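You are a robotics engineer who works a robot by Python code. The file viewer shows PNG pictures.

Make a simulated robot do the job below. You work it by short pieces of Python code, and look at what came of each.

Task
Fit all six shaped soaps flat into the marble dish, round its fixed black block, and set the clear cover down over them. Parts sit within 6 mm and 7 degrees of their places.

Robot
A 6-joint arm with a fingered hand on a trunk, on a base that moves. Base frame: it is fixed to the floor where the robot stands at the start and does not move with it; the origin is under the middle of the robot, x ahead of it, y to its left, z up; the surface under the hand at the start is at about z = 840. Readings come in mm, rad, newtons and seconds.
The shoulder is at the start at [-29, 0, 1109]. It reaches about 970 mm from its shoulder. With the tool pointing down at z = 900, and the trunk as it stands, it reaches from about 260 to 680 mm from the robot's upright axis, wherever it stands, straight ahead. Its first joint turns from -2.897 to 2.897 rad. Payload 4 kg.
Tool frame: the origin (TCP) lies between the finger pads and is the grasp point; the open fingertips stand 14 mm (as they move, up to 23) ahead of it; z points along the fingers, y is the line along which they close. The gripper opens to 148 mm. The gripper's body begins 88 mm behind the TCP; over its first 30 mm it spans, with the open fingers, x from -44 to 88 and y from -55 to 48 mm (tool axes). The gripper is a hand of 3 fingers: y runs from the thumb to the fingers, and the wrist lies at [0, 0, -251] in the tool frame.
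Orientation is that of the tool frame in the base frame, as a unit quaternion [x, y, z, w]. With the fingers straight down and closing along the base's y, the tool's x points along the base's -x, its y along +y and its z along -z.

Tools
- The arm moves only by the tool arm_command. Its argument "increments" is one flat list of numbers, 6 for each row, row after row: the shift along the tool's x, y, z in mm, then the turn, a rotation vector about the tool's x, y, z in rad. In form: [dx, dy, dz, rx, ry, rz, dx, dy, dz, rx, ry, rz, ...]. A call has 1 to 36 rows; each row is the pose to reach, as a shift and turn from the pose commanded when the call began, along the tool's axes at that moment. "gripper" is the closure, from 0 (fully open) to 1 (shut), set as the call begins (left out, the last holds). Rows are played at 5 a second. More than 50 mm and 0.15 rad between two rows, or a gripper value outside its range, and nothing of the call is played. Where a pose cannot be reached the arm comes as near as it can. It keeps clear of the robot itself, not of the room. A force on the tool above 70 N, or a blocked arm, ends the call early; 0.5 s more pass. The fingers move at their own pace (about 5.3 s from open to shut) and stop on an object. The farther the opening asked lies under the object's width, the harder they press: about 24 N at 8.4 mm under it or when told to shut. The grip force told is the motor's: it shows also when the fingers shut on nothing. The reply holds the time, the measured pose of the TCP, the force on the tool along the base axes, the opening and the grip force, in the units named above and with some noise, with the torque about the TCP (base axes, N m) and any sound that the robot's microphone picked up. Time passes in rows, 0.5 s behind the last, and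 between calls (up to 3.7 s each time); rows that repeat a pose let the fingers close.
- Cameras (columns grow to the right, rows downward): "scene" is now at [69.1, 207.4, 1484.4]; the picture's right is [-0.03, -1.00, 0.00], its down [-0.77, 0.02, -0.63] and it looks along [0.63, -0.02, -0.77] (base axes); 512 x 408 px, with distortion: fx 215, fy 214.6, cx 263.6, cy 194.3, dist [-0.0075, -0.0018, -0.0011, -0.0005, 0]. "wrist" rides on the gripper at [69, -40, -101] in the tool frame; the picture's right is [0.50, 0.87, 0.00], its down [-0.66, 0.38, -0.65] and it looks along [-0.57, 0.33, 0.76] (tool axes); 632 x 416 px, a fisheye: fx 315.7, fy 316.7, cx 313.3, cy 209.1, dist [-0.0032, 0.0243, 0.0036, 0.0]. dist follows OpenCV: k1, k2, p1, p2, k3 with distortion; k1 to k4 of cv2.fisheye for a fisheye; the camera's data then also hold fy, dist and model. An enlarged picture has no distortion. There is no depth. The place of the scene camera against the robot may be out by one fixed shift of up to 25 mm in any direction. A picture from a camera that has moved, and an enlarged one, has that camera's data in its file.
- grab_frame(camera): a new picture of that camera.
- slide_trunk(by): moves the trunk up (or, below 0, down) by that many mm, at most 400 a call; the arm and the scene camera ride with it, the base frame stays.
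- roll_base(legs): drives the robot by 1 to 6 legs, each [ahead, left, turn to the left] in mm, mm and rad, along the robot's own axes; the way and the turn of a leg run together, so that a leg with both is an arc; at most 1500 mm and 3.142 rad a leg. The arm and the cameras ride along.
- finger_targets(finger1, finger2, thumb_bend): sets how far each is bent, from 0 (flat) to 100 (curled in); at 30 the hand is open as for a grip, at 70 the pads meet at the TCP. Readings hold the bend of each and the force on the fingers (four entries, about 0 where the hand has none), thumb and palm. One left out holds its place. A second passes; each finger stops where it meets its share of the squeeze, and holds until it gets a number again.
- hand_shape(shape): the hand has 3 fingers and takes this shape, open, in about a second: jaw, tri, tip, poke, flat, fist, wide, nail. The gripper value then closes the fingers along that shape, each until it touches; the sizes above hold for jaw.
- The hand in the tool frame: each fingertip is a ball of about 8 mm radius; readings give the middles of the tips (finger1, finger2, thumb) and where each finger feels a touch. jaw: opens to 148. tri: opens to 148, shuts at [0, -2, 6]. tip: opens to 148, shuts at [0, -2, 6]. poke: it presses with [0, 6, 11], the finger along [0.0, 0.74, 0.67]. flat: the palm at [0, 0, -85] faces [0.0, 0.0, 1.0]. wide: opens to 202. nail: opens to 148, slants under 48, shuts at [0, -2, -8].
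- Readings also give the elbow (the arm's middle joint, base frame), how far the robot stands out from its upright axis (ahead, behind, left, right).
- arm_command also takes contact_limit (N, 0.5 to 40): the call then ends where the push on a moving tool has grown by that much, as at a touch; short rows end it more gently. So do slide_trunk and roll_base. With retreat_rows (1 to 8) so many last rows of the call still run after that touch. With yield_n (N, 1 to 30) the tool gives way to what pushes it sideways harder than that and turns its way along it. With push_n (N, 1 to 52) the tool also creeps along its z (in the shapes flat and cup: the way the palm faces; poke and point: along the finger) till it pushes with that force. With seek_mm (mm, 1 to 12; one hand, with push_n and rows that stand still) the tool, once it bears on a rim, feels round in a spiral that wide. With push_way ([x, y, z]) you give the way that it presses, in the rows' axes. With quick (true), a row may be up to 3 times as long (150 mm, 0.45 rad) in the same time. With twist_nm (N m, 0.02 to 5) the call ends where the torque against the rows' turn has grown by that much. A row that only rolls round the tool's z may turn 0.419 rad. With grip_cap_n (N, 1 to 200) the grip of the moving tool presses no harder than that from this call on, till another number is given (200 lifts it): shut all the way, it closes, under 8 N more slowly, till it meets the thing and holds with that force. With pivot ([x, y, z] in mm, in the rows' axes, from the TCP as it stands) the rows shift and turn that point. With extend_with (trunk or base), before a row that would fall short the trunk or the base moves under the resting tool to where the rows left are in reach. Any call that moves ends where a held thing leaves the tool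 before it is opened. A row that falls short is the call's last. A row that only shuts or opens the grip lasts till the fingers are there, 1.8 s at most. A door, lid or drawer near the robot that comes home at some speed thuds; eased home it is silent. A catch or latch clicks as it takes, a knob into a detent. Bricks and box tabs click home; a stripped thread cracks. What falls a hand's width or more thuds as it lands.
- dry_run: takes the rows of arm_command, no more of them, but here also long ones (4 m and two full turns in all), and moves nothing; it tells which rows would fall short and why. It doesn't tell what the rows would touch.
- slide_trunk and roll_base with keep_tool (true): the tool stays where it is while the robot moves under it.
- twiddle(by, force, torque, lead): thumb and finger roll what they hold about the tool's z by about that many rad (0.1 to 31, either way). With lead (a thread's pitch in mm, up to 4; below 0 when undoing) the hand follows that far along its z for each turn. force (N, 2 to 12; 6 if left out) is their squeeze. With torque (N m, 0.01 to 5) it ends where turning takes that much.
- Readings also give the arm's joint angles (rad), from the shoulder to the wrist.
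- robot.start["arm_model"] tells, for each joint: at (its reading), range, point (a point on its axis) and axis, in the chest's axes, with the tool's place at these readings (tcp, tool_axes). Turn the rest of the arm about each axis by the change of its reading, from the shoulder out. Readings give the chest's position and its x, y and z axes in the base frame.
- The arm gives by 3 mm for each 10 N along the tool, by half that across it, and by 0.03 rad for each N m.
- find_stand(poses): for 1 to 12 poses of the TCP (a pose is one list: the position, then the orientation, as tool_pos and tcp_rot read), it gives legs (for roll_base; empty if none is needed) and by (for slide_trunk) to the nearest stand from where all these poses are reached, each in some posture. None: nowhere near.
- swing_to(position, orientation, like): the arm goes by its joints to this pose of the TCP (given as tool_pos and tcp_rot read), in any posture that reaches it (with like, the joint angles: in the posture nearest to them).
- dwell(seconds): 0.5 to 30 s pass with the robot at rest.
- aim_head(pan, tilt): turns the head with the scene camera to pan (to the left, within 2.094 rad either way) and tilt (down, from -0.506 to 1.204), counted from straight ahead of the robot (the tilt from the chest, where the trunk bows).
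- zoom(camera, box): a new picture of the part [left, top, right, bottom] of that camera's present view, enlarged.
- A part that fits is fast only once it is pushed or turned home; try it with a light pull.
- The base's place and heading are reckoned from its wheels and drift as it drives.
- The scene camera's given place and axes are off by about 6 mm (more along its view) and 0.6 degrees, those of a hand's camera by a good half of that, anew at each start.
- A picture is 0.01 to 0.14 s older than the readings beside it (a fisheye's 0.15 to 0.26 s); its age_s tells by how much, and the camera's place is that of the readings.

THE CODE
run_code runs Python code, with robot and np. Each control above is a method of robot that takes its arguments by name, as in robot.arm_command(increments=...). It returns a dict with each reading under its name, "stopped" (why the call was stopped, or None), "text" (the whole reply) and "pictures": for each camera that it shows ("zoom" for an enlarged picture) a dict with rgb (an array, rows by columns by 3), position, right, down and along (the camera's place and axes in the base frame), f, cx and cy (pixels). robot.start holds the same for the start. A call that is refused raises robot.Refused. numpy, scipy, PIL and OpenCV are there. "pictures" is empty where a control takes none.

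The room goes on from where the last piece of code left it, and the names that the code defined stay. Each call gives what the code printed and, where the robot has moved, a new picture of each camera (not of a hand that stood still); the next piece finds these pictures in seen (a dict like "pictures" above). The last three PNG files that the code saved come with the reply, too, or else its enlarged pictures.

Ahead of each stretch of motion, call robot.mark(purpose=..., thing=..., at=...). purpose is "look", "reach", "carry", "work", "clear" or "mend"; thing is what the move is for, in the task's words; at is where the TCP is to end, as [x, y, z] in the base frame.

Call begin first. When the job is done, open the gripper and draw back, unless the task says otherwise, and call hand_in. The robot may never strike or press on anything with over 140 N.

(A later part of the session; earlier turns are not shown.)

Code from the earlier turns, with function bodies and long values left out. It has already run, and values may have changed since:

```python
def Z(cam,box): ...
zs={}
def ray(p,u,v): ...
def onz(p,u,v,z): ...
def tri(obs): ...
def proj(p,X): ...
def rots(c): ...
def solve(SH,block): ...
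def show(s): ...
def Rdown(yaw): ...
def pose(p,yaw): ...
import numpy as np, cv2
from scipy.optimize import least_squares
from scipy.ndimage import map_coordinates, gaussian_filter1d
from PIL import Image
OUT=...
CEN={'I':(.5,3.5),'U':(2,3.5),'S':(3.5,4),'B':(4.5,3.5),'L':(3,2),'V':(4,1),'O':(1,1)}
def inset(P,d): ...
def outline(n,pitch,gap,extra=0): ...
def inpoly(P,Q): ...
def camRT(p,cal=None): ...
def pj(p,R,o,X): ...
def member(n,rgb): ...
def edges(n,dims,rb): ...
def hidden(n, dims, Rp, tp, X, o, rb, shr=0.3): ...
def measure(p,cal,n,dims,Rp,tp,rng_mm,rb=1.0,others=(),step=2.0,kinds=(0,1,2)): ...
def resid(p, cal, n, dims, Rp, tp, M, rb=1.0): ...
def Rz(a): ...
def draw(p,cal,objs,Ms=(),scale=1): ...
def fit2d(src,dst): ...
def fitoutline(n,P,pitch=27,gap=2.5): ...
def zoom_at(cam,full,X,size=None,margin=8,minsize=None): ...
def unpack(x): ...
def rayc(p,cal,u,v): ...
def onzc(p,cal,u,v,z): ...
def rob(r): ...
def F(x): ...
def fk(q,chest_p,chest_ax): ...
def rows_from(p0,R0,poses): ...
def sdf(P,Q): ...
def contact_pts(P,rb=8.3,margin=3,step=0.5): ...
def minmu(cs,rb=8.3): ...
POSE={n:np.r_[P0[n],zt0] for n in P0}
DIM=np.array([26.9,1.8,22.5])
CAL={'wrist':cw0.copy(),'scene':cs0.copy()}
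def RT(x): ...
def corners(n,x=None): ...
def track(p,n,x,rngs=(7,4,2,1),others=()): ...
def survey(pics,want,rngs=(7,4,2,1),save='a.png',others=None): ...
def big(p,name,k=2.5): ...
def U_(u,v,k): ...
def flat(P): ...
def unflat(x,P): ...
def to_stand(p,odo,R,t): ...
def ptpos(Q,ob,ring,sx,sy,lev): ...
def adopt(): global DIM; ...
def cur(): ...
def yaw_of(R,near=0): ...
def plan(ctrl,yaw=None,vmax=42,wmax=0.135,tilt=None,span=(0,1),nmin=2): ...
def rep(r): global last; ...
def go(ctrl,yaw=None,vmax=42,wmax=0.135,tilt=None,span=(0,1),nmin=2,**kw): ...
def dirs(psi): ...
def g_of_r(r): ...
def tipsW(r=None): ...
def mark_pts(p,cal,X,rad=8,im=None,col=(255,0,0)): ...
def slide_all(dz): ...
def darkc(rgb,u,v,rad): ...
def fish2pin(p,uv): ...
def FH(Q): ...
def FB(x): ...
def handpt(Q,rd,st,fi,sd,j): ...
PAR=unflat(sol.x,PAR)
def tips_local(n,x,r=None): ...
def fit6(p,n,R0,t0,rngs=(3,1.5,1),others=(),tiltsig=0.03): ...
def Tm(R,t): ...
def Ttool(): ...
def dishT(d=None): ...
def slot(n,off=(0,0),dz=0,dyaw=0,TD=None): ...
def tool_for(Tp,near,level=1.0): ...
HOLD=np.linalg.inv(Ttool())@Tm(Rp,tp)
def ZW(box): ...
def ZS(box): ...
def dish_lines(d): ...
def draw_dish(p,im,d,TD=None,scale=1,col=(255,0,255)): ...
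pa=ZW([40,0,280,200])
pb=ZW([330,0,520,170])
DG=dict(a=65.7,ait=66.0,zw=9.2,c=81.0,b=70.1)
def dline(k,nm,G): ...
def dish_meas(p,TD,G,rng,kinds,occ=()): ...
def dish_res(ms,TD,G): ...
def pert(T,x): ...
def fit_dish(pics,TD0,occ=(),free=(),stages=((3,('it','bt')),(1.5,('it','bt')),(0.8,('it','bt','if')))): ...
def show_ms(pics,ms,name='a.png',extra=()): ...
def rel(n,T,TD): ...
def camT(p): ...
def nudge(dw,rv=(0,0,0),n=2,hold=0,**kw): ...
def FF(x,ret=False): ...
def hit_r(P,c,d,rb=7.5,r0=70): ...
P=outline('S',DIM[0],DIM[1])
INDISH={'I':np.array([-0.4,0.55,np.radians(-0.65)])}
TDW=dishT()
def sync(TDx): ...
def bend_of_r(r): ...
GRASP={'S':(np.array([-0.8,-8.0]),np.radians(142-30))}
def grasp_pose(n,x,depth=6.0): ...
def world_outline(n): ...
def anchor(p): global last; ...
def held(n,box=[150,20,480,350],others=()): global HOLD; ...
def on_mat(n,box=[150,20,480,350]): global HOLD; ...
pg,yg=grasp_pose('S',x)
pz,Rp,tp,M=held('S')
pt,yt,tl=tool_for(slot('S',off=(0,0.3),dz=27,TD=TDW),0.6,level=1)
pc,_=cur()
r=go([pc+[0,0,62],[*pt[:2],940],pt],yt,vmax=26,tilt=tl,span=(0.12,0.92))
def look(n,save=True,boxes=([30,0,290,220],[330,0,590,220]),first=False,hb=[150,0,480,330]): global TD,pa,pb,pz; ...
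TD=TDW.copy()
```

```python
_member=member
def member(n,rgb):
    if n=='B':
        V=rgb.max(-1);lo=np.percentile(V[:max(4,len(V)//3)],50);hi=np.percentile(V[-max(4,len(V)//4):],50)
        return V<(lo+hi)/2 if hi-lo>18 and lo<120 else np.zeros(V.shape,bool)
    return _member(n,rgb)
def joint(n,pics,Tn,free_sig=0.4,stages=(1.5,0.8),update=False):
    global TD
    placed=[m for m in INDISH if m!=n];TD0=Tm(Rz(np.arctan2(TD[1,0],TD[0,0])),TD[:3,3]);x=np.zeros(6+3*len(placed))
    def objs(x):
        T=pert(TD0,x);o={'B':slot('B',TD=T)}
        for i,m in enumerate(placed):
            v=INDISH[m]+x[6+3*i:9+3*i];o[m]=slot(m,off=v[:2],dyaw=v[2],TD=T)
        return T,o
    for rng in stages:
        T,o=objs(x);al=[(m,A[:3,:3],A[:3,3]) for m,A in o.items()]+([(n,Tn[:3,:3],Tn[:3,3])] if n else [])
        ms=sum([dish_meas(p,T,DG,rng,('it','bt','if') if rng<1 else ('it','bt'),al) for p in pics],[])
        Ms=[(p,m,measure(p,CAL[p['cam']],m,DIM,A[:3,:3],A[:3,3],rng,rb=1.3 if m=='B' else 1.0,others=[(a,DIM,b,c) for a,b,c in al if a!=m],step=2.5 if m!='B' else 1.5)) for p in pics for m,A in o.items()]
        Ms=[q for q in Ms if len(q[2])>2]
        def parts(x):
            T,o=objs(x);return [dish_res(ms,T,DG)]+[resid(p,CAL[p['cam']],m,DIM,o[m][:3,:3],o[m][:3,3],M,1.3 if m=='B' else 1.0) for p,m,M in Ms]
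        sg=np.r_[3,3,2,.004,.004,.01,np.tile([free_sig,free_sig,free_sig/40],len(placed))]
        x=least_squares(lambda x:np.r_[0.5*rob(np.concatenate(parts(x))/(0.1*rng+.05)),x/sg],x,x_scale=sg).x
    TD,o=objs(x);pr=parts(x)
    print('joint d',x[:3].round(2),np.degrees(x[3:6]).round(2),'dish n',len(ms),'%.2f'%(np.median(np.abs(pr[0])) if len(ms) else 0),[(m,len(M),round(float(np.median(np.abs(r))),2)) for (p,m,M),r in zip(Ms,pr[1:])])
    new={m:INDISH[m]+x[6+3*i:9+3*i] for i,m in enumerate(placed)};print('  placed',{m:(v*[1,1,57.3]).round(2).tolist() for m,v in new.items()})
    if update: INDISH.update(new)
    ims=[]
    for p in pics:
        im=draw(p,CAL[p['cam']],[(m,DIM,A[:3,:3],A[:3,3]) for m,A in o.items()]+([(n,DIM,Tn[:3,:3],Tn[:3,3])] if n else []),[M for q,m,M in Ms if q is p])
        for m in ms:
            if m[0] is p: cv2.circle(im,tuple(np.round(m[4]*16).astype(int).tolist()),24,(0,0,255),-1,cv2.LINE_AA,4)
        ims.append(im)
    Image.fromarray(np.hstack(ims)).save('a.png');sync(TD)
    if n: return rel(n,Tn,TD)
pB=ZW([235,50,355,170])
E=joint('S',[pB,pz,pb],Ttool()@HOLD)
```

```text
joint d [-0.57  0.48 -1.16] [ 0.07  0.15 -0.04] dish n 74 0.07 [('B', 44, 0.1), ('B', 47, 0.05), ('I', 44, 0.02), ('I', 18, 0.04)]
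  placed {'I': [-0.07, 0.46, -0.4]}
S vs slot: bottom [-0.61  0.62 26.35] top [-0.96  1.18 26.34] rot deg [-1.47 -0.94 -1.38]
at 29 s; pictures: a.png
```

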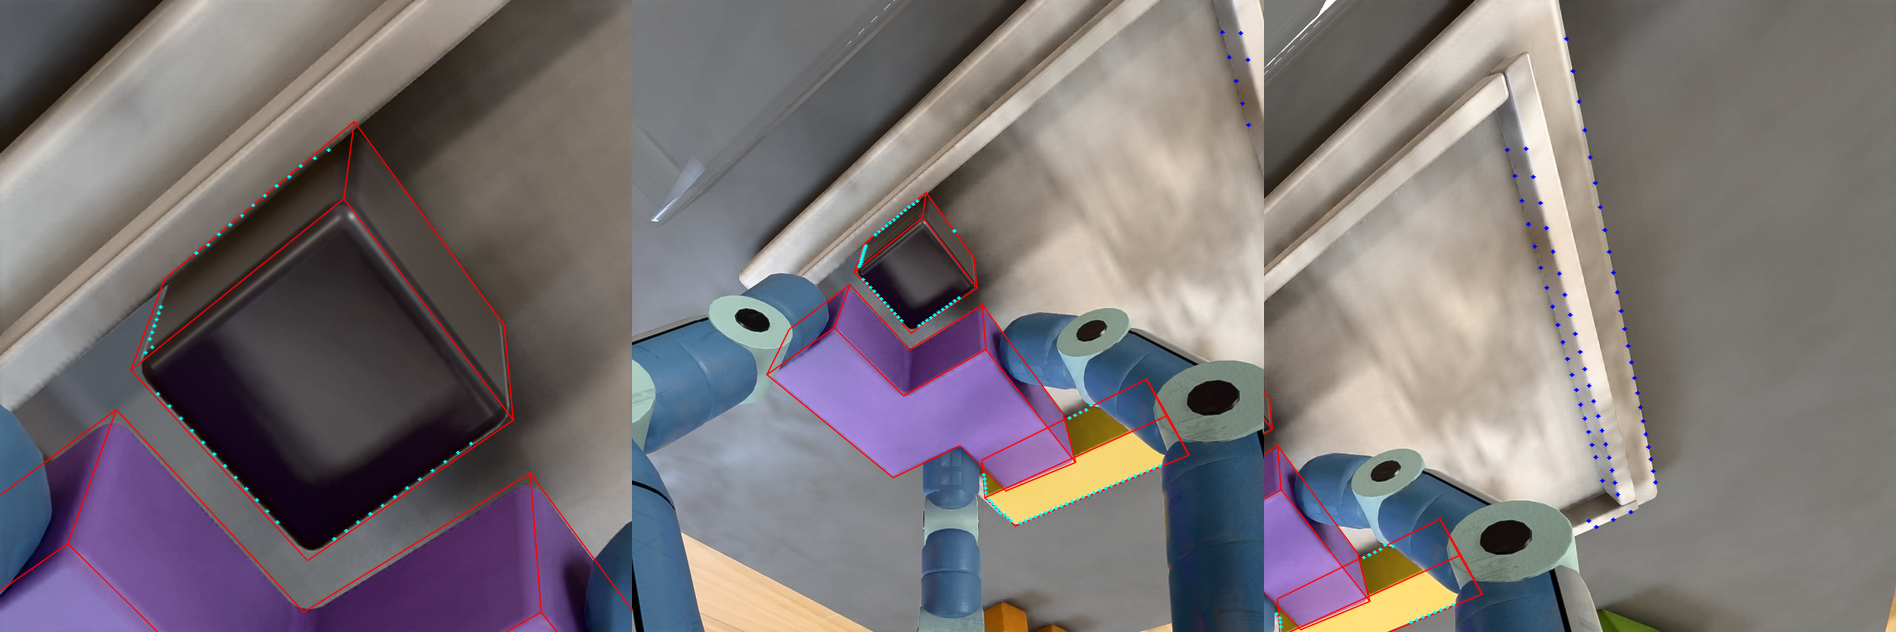

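```python
pt,yt,tl=tool_for(slot('S',off=(-0.3,0.1),dz=12.5,TD=TD),0.6,level=1);print(pt,np.degrees(yt),np.degrees(tl),cur()[0])
r=go([pt+[0,0,12.5],pt+[0,0,10],pt],yt,vmax=3,tilt=tl,span=(0,0.3),contact_limit=2.5)
def look2(n,boxes,hb=[150,0,480,330],stages=(2.5,1.5,0.8),**kw):
    global pz,pics_
    sync(TD);oth=[(m,DIM,*RT(POSE[m])) for m in 'B'+''.join(INDISH) if m!=n]
    pz,Rp,tp,M=held(n,box=hb,others=oth);pics_=[pz]+[ZW(b) for b in boxes]
    E=joint(n,pics_,Tm(Rp,tp),stages=stages,**kw)
    print('tips in dish',((tipsW()-TD[:3,3])@TD[:3,:3]).round(1).tolist());return E
E=look2('S',[[235,60,365,190],[330,0,600,230]])
```

```text
[614.566 183.446 897.955] 40.75242755584792 [ 1.456 -1.475 -0.   ] [615.242 184.506 912.111]
t 30.2 stop None pos [614.3 184.3 897.5] yaw 40.75 tilt [ 1.24 -1.37 -0.  ] F [0.2, 1.3, -2.1] w 45.4 grip 3.5
  bend [62.0, 59.0, 50.0] ff [2.3, 2.0, 0.1, 0.1, 3.0, 0.0] tips [[19.7, 11.9, 5.7], [-24.0, 14.2, 7.7], [0.0, -44.2, 5.8]] q [0.115, 0.511, 0.0, 1.759, 0.054, 0.696, -2.143] chest [72.2, 76.9, 1112.8]
   {'touch': [[14.3, 10.0, 6.7], [-20.8, 8.8, 7.4], [-2.5, -39.5, 5.5]], "joints allow a turn about the tool's z of": [5.061, -0.873]}
  rows 7 aim [614.566 183.446 897.955] 40.75
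S 6dof: t [621.868 190.617 900.606] yaw -73.72 up [0.07 0.29] n 104 res 0.037
joint d [-0.02 -0.99  0.63] [-0.63 -0.26  0.42] dish n 66 0.05 [('B', 34, 0.08), ('I', 49, 0.03), ('B', 38, 0.2), ('I', 21, 0.09)]
  placed {'I': [0.39, 0.21, -1.07]}
S vs slot: bottom [-1.   -0.22 11.71] top [-0.83 -0.14 11.71] rot deg [-0.22  0.43 -0.62]
tips in dish [[26.5, 6.7, 24.5], [6.7, 45.8, 24.2], [69.8, 47.4, 24.5]]
at 30 s; pictures: scene, wrist, a.png
```

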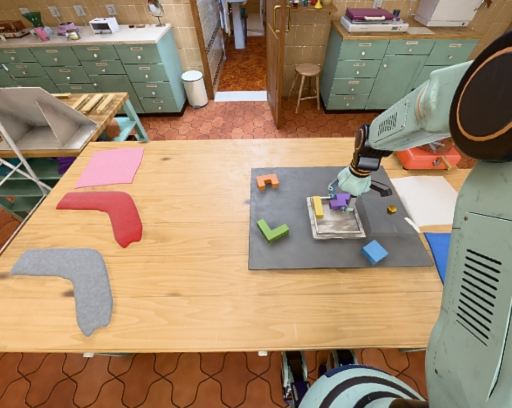

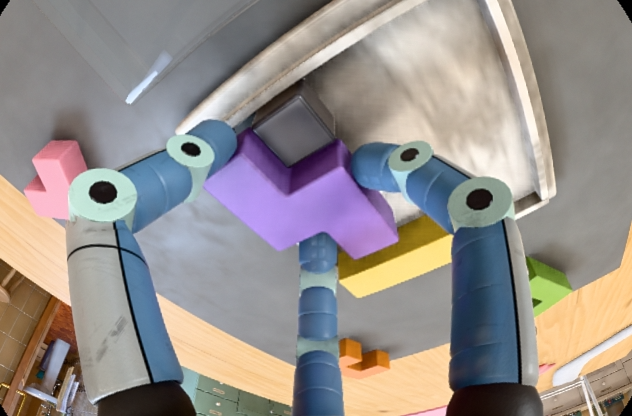

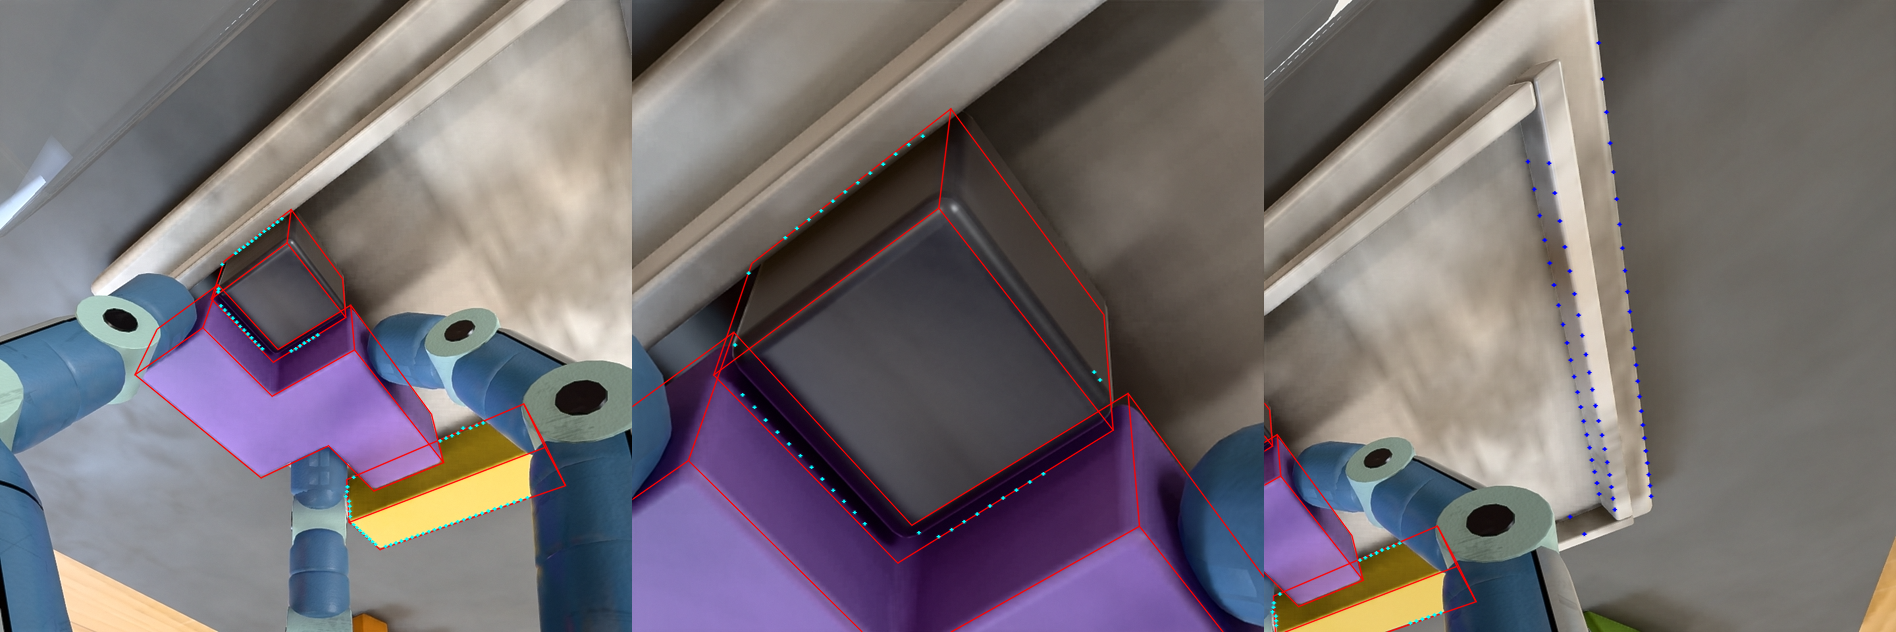

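```python
OUT['W']=[(65.7,-70.1),(70.1,-70.1),(70.1,70.1),(65.7,70.1)];CEN['W']=(0,0)
_measure=measure
def measure(p,cal,n,dims,Rp,tp,rng_mm,rb=1.0,others=(),step=2.0,kinds=(0,1,2)):
    oth=list(others)
    if np.linalg.norm(tp[:2]-TD[:2,3])<100:
        for k in range(4):
            T=TD@Tm(Rz(k*np.pi/2),[0,0,9.5]);oth.append(('W',(1,0,9.5),T[:3,:3],T[:3,3]))
    return _measure(p,cal,n,dims,Rp,tp,rng_mm,rb,oth,step,kinds)
E=joint('S',pics_,Ttool()@HOLD,stages=(2,1.5,0.8));print(TD[:3,3])
big(ZS([312,180,366,224]),'b.png',2.5)
```

```text
joint d [ 0.69 -1.73  0.25] [-0.29 -0.06 -0.13] dish n 65 0.03 [('B', 17, 0.05), ('I', 49, 0.04), ('B', 15, 0.02), ('I', 22, 0.16)]
  placed {'I': [-0.76, -0.45, -0.7]}
S vs slot: bottom [-3.02 -0.34 11.71] top [-3.01 -0.29 11.71] rot deg [-0.12  0.04 -0.49]
[578.25  201.284 867.209]
at 30 s; pictures: a.png, b.png
```

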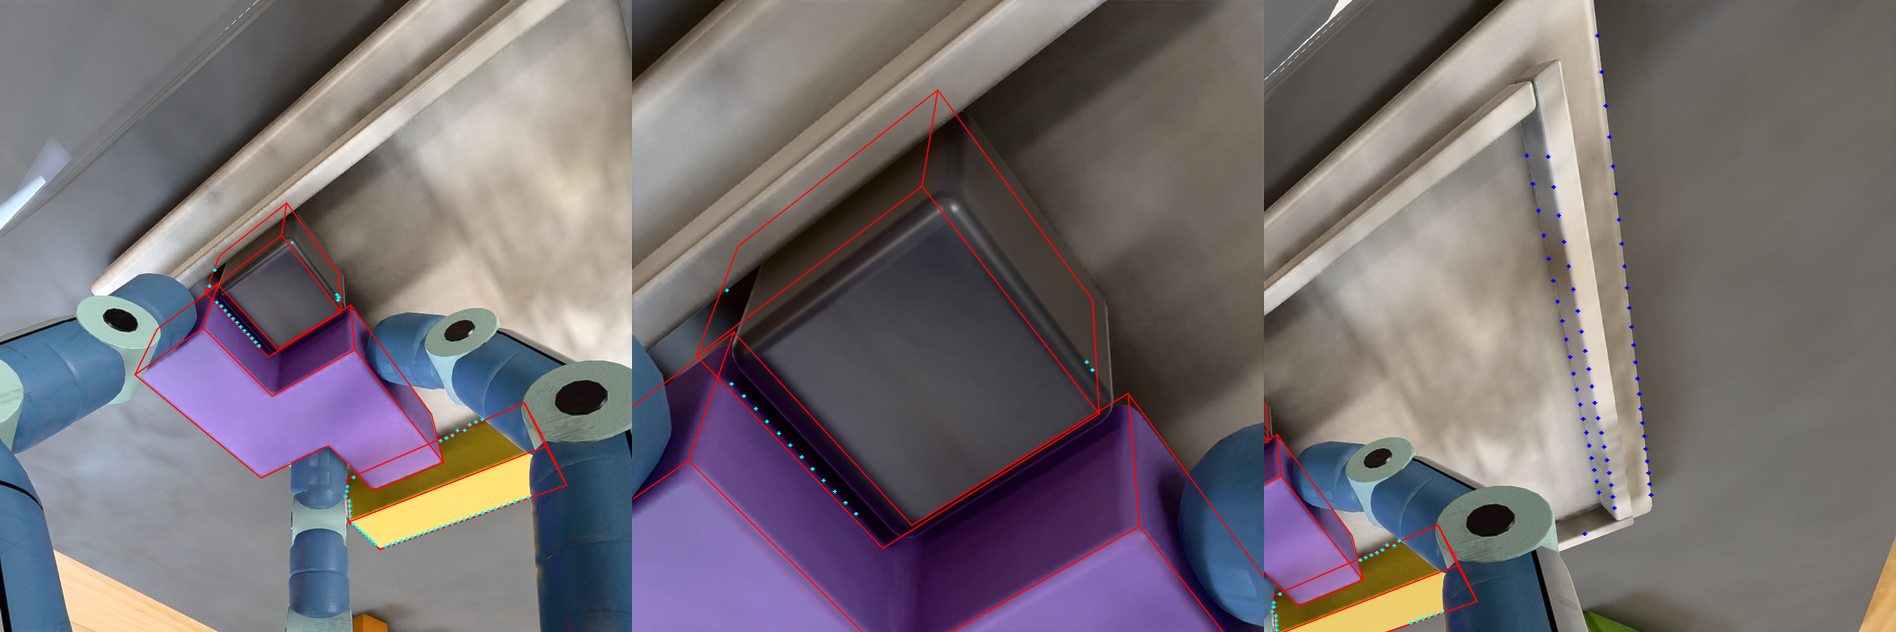

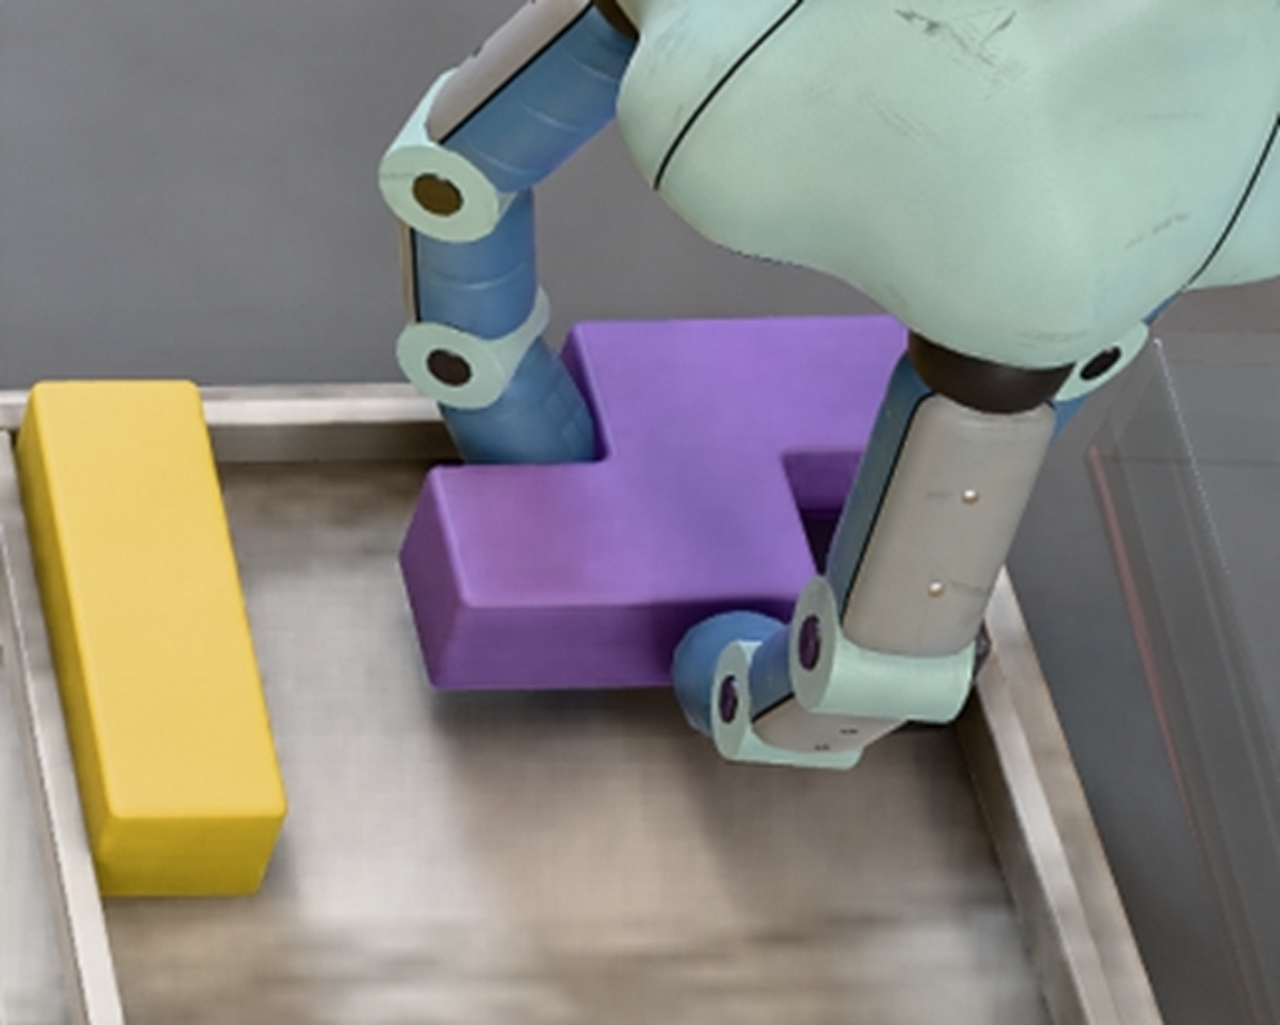

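```python
def dline(k,nm,G):
    R=Rz(k*np.pi/2);a,z,rb={'it':(G['ait'],G['zw'],0),'if':(G['a'],0,0),'bt':(G['c']-2,-2,2),'ih':(G['a']+.8,G['zw']+.2-.8,.8),'ot':(G['b'],G['zw'],0)}[nm]
    return R@[a,-a,z],R@[a,a,z],rb
def dish_meas(p,TD,G,rng,kinds,occ=()):
    R,o=camRT(p,CAL[p['cam']]);ol=(o-TD[:3,3])@TD[:3,:3];out=[]
    if 'gray' not in p:
        p['gray']=cv2.GaussianBlur(cv2.cvtColor(p['rgb'],cv2.COLOR_RGB2GRAY).astype(np.float32),(0,0),0.7)
        rgb=cv2.GaussianBlur(p['rgb'],(0,0),1).astype(int)
        p['bad']=cv2.dilate(((rgb[...,2]-rgb[...,0]>28)|(rgb[...,1]-rgb[...,0]>12)|(rgb.max(2)-rgb.min(2)>70)).astype(np.uint8),np.ones((3,3),np.uint8))
    H,W=p['gray'].shape
    for k in range(4):
        no=Rz(k*np.pi/2)@[1,0,0]
        for nm in tuple(kinds)+('ih',):
            A,B,rb=dline(k,nm,G)
            if nm in('ih','ot'):
                if ol@no<A@no+3: continue
            elif ol@no>A@no-8: continue
            L=np.linalg.norm(B-A);e=(B-A)/L;nn=np.cross(e,ol-A);nn/=np.linalg.norm(nn);sg=1 if nn@((-no if nm in('ih','ot') else no)+[0,0,1])>0 else -1;nn=nn*sg
            for t0 in np.arange(3,L-8,6):
                ts=t0+np.arange(0,6,0.4);offs=np.arange(-rng-0.6,rng+0.61,0.05)
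                X=(A+ts[:,None,None]*e+(offs[None,:,None]+rb)*nn)@TD[:3,:3].T+TD[:3,3]
                uv,dp=pj(p,R,o,X.reshape(-1,3))
                if dp.min()<20 or uv.min()<1 or uv[:,0].max()>W-2 or uv[:,1].max()>H-2: continue
                if p['bad'][np.round(uv[:,1]).astype(int),np.round(uv[:,0]).astype(int)].mean()>0.02: continue
                Xc=X[[0,0,-1,-1],[0,-1,0,-1]]
                if any(hidden(n2,DIM,R2,t2,Xc,o,1,-1).any() for n2,R2,t2 in occ): continue
                pr=map_coordinates(p['gray'],[uv[:,1],uv[:,0]],order=1).reshape(len(ts),-1).mean(0)
                g_=gaussian_filter1d(np.gradient(pr),1.5)/0.05
                g_={'it':g_,'ot':g_,'bt':-g_,'ih':-g_,'if':np.abs(g_-gaussian_filter1d(g_,14))}[nm]
                j=12+int(g_[12:-12].argmax())
                if g_[j]<(8 if nm=='if' else 15) or j in (12,len(g_)-13): continue
                q,_=pj(p,R,o,X[:,j].mean(0));out.append((p,k,nm,sg,q[0]))
    return out
def member(n,rgb):
    return np.zeros(rgb.shape[:-1],bool) if n=='B' else _member(n,rgb)
TD=TDW.copy();TD[2,3]=866.5
E=joint('S',pics_,Ttool()@HOLD,stages=(2,1.5,0.8));print(TD[:3,3])
Image.open('a.png').save('c.png')
# the dish as the (still) scene camera sees it
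TDS,_,ms=fit_dish([zs['s1_dish']],dishT(),occ=[('B',*RT(PAR['B']))],stages=((2,('it','bt')),(1.2,('it','bt'))))
def scene_check(n,dz,box=[298,180,374,244],save='b.png',start=None):
    global TD
    keep=TD;p=ZS(box)
    oc=[(m,A[:3,:3],A[:3,3]) for m,v in {**INDISH,'B':np.zeros(3)}.items() if m!=n for A in [slot(m,off=v[:2],dyaw=v[2],TD=TDS)]]
    TD=TDS
    try:
        x=np.zeros(3) if start is None else np.array(start,float);Tn=lambda x:slot(n,off=x[:2],dyaw=x[2],dz=dz,TD=TDS)
        for rng in (3,1.5):
            M=measure(p,CAL['scene'],n,DIM,Tn(x)[:3,:3],Tn(x)[:3,3],rng,others=[(a,DIM,b,c) for a,b,c in oc])
            x=least_squares(lambda x:np.r_[rob(resid(p,CAL['scene'],n,DIM,Tn(x)[:3,:3],Tn(x)[:3,3],M)/.2),x*.1],x).x
        print('scene:',n,(x*[1,1,57.3]).round(2),len(M))
        if save: Image.fromarray(draw(p,CAL['scene'],[(n,DIM,Tn(x)[:3,:3],Tn(x)[:3,3])],[M],scale=2)).save(save)
    finally: TD=keep
    return x
scene_check('I',0);scene_check('S',E[2,3])
```

```text
joint d [ 0.01 -0.91 -0.16] [-0.19 -0.03 -0.  ] dish n 90 0.08 [('I', 48, 0.03), ('I', 21, 0.13)]
  placed {'I': [0.11, 0.39, -0.71]}
S vs slot: bottom [-1.09  0.07 12.6 ] top [-1.11  0.12 12.6 ] rot deg [-0.13 -0.06 -0.42]
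[577.314 203.086 866.34 ]
dish d [ 1.085 -0.269 -0.846] [-0.199  0.149  0.065] {} n 118
   {'0it': (14, 0.03, 0.04), '0bt': (25, -0.0, 0.04), '1it': (21, 0.06, 0.13), '1bt': (25, -0.06, 0.17)}
scene: I [-0.56  0.63 -0.54] 70
scene: S [-1.69  0.29  0.29] 77
at 30 s; pictures: a.png, c.png, b.png
```

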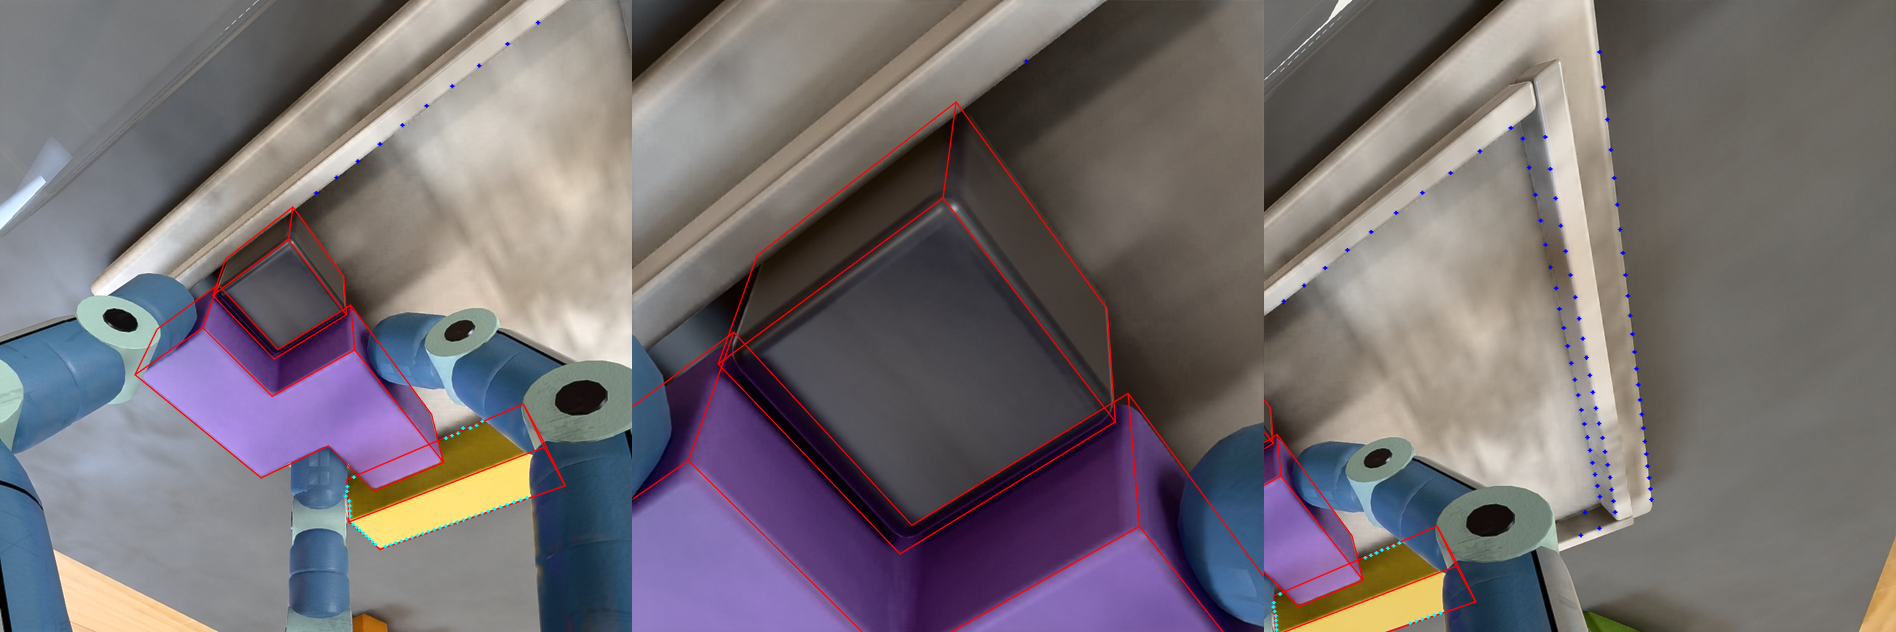

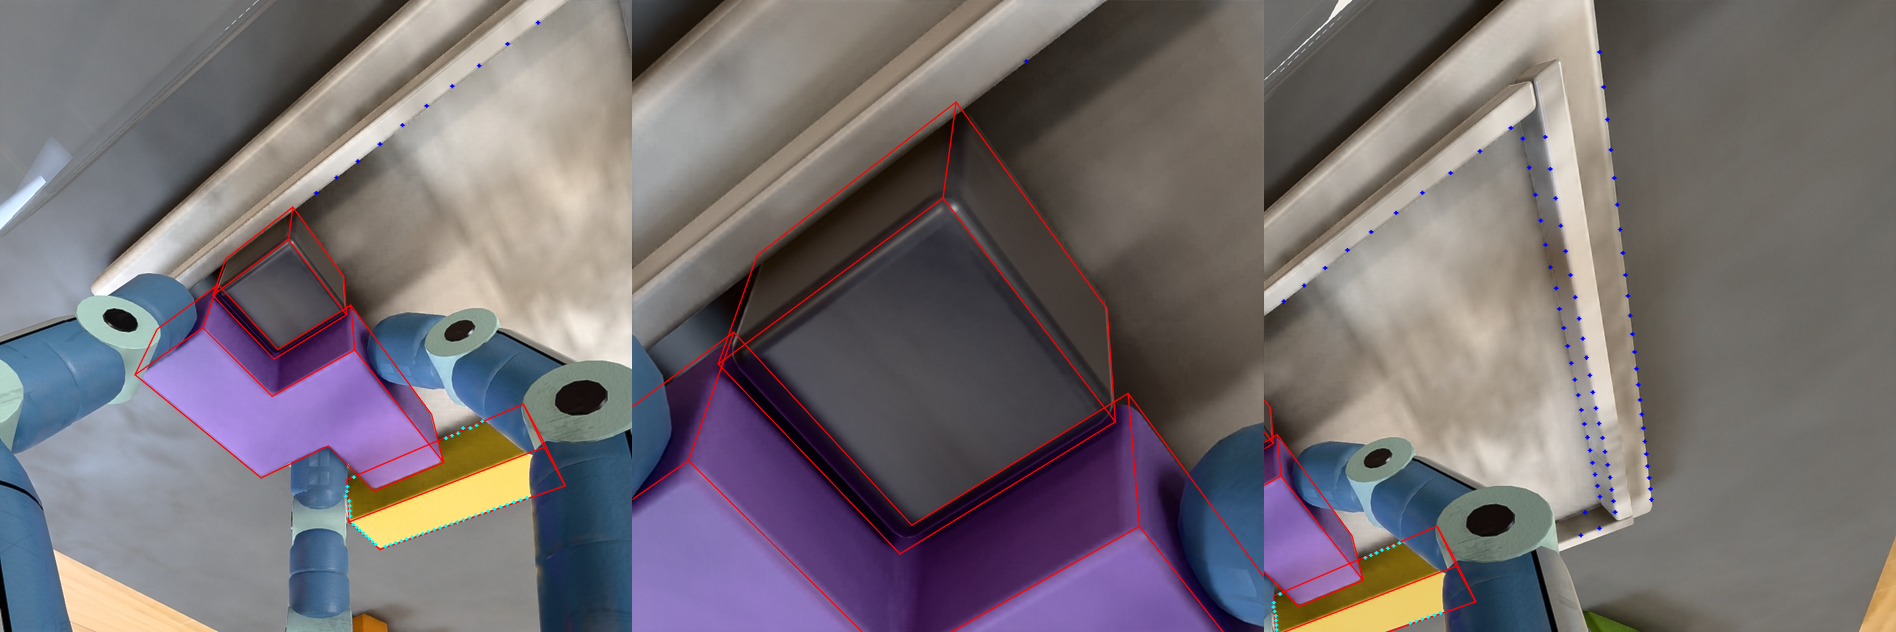

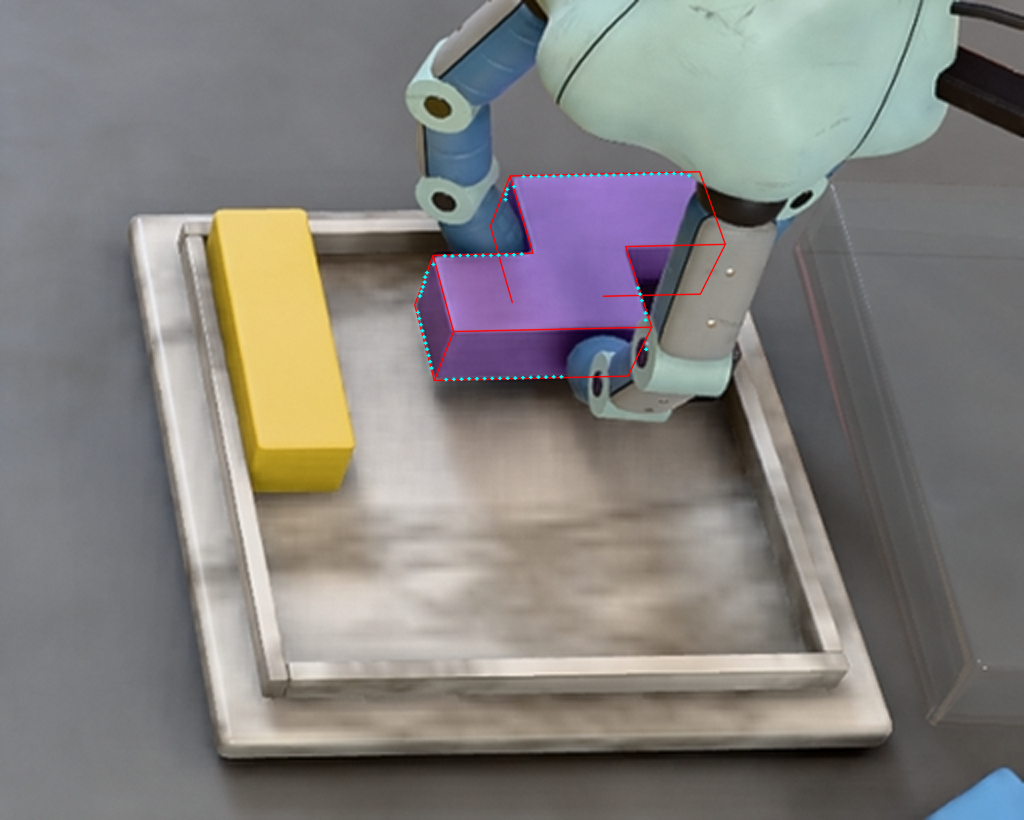

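```python
r=nudge(TD[:3,:3]@[1.6,-0.1,-7.8],n=5,contact_limit=2.5)
E=look2('S',[[330,0,600,230]],stages=(2,1.5,0.8));scene_check('S',E[2,3])
```

```text
t 31.5 stop None pos [614.7 182.7 889.7] yaw 40.75 tilt [ 1.24 -1.37 -0.  ] F [0.4, -0.2, -1.1] w 45.4 grip 3.5
  bend [62.0, 59.0, 50.0] ff [2.1, 2.0, 0.0, 0.0, 3.0, 0.1] tips [[19.7, 11.9, 5.7], [-24.0, 14.2, 7.7], [0.0, -44.2, 5.8]] q [0.119, 0.522, 0.0, 1.766, 0.056, 0.679, -2.149] chest [72.2, 76.9, 1112.8]
   {'touch': [[13.9, 9.9, 7.1], [-20.0, 9.7, 7.5], [-3.3, -39.0, 6.6]], "joints allow a turn about the tool's z of": [5.061, -0.873]}
S 6dof: t [621.745 190.271 892.023] yaw -73.62 up [0.19 0.48] n 103 res 0.061
joint d [-0.54  0.96 -1.13] [-0.15  0.02  0.05] dish n 91 0.06 [('I', 52, 0.03), ('I', 16, 0.05)]
  placed {'I': [-0.02, 0.42, -0.63]}
S vs slot: bottom [0.35 0.   5.2 ] top [0.25 0.1  5.2 ] rot deg [-0.26 -0.27 -0.38]
tips in dish [[28.0, 6.9, 18.1], [8.0, 45.9, 17.7], [71.2, 47.7, 18.6]]
scene: S [-0.51 -1.07  0.22] 82
at 32 s; pictures: scene, wrist, a.png, b.png
```

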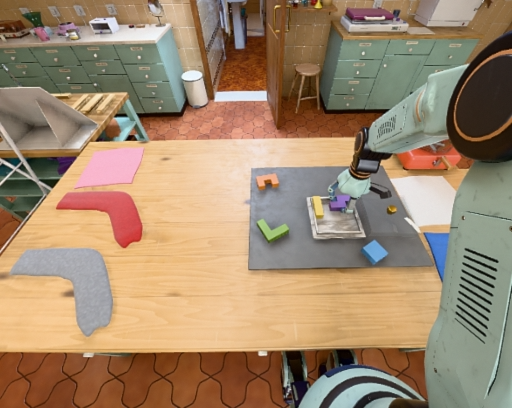

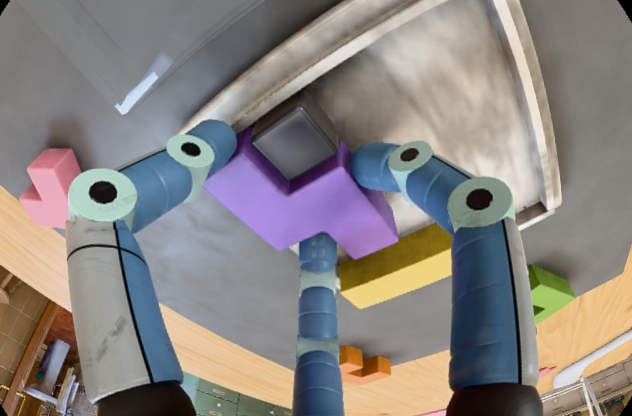

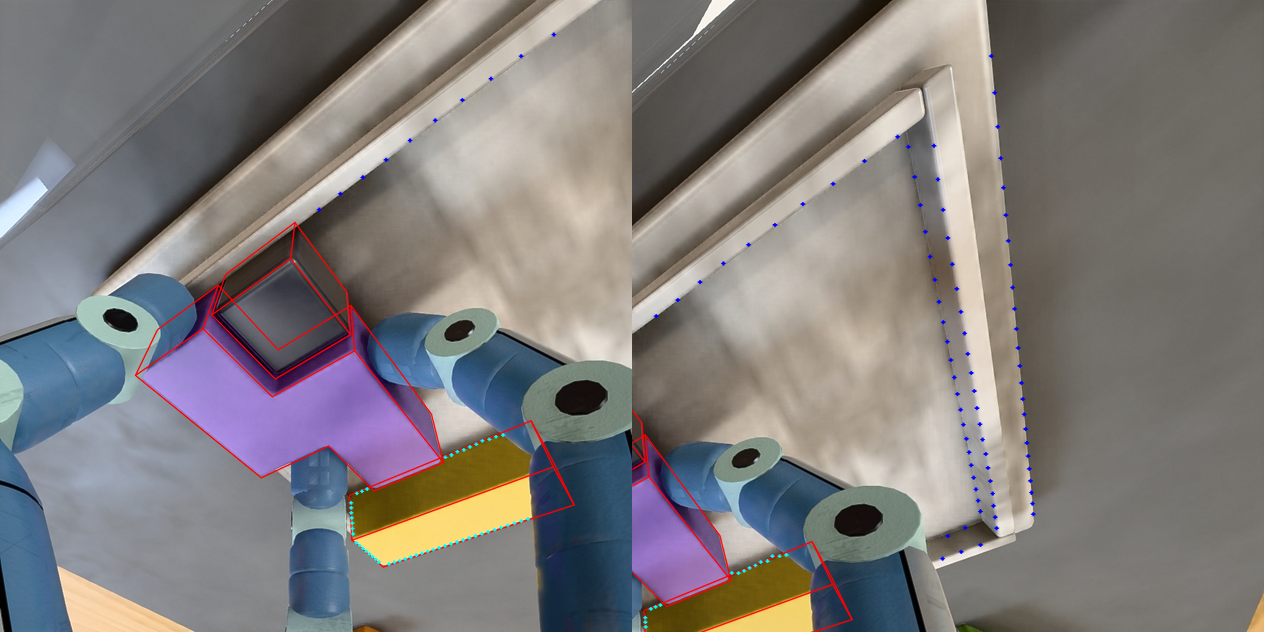

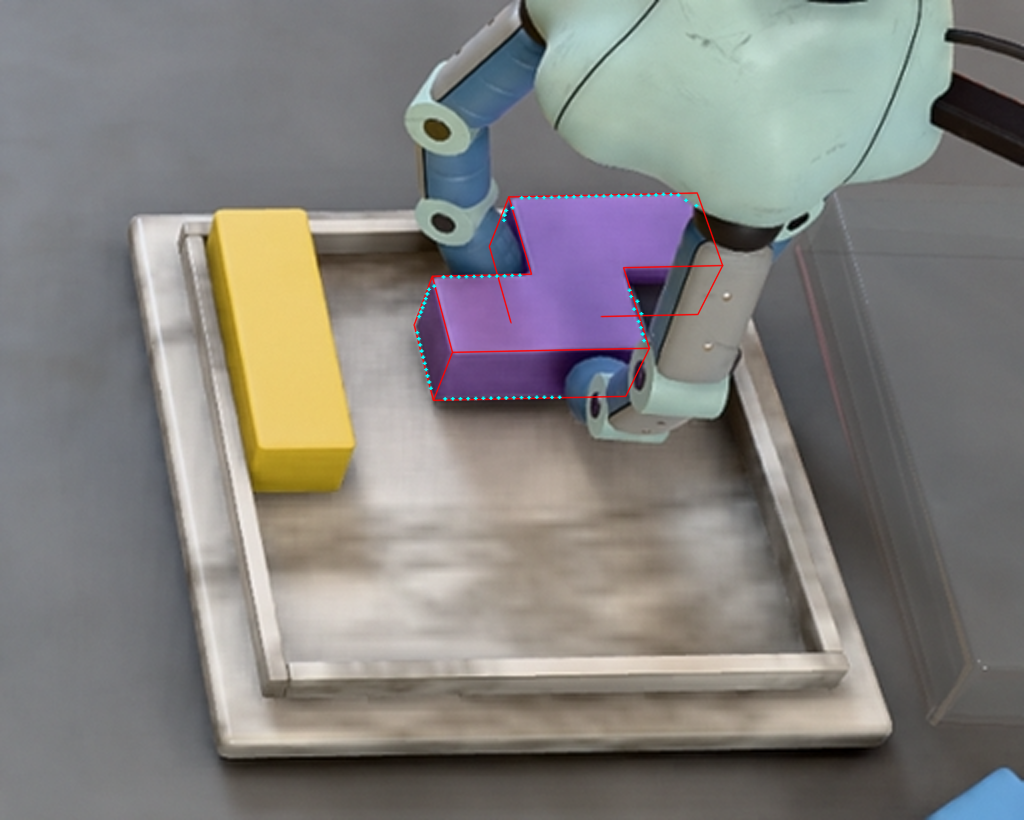

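```python
pc,_=cur()
robot.mark(purpose='clear',thing='purple S soap',at=(pc+[0,0,40]).tolist())
r=robot.finger_targets(finger1=bend_of_r(33),finger2=bend_of_r(33),thumb_bend=bend_of_r(55));rep(r)
```

```text
t 32.7 stop None pos [614.8 182.6 889.9] yaw 40.75 tilt [ 1.24 -1.37 -0.  ] F [-0.5, -0.2, 0.2] w 62.9 grip 0.0
  bend [57.0, 56.0, 45.0] ff [0.0, 0.1, 0.0, 0.0, 0.0, 0.0] tips [[27.0, 17.5, 6.6], [-28.8, 16.7, 6.1], [0.4, -56.2, 6.1]] q [0.119, 0.522, 0.0, 1.766, 0.056, 0.679, -2.149] chest [72.2, 76.9, 1112.8]
   {'mean force': [-0.15, 0.17, -0.19]}
at 33 s; pictures: scene, wrist
```

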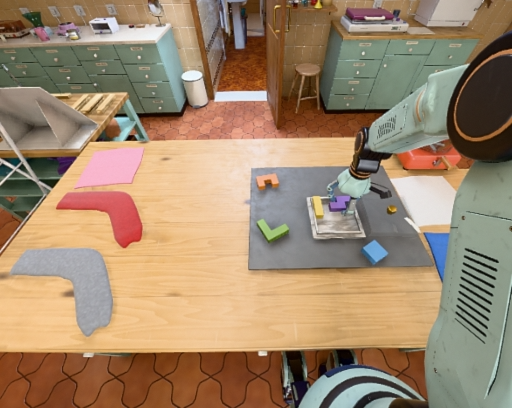

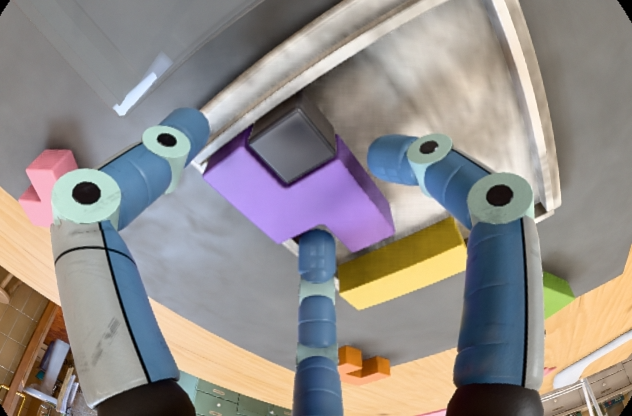

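```python
HOLD=np.linalg.inv(Ttool())@slot('S',TD=TD)
E=look2('S',[[330,0,600,230]],stages=(2,1.5,0.8));scene_check('S',0)
GRASP['U']=(np.array([-1.0,32.6]),0.0)
P=outline('U',DIM[0],DIM[1]);c,a=GRASP['U'];print([hit_r(P,c,d,r0=90) for d in dirs(a)])
pg,yg=grasp_pose('U',POSE['U']+[-1.2,0.5,0,0],depth=5);print(pg,np.degrees(yg))
pc,_=cur();rows,_=plan([pc+[0,0,50],[*pg[:2],940],pg+[0,0,26]],yg,vmax=30,wmax=0.148,span=(0.08,0.97));print(len(rows)//6)
print(robot.dry_run(increments=rows)['text'])
```

```text
S 6dof: t [622.641 189.901 887.239] yaw -73.62 up [-0.12 -0.13] n 121 res 0.047
joint d [ 0.86 -0.11  0.67] [-0.02  0.04 -0.07] dish n 88 0.09 [('I', 82, 0.11), ('I', 42, 0.08)]
  placed {'I': [0.29, 0.39, -0.08]}
S vs slot: bottom [ 0.37  0.18 -0.21] top [ 0.41  0.11 -0.21] rot deg [ 0.19  0.11 -0.31]
tips in dish [[25.6, -2.7, 16.4], [3.6, 48.5, 18.9], [82.1, 51.6, 17.8]]
scene: S [-0.02  0.33  0.44] 90
[np.float64(26.200000000003627), np.float64(26.200000000003627), np.float64(78.30000000000067)]
[681.528 430.619 876.591] -151.49044401344574
32
would fall short: row 27, 28, 29, 30, 31, 32 (row 27: joint 6 at its end (1 is at the shoulder); short by 3.0 mm and 1.868 rad; another posture of the arm reaches the last pose; with extend_with the robot looks for a place from which the rows are in reach)
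fingertips at the last pose, as now bent (base frame): [[714.0, 429.0, 898.0], [664.0, 402.0, 898.0], [655.0, 480.0, 898.0]]
at 33 s; pictures: scene, wrist, a.png, b.png
```

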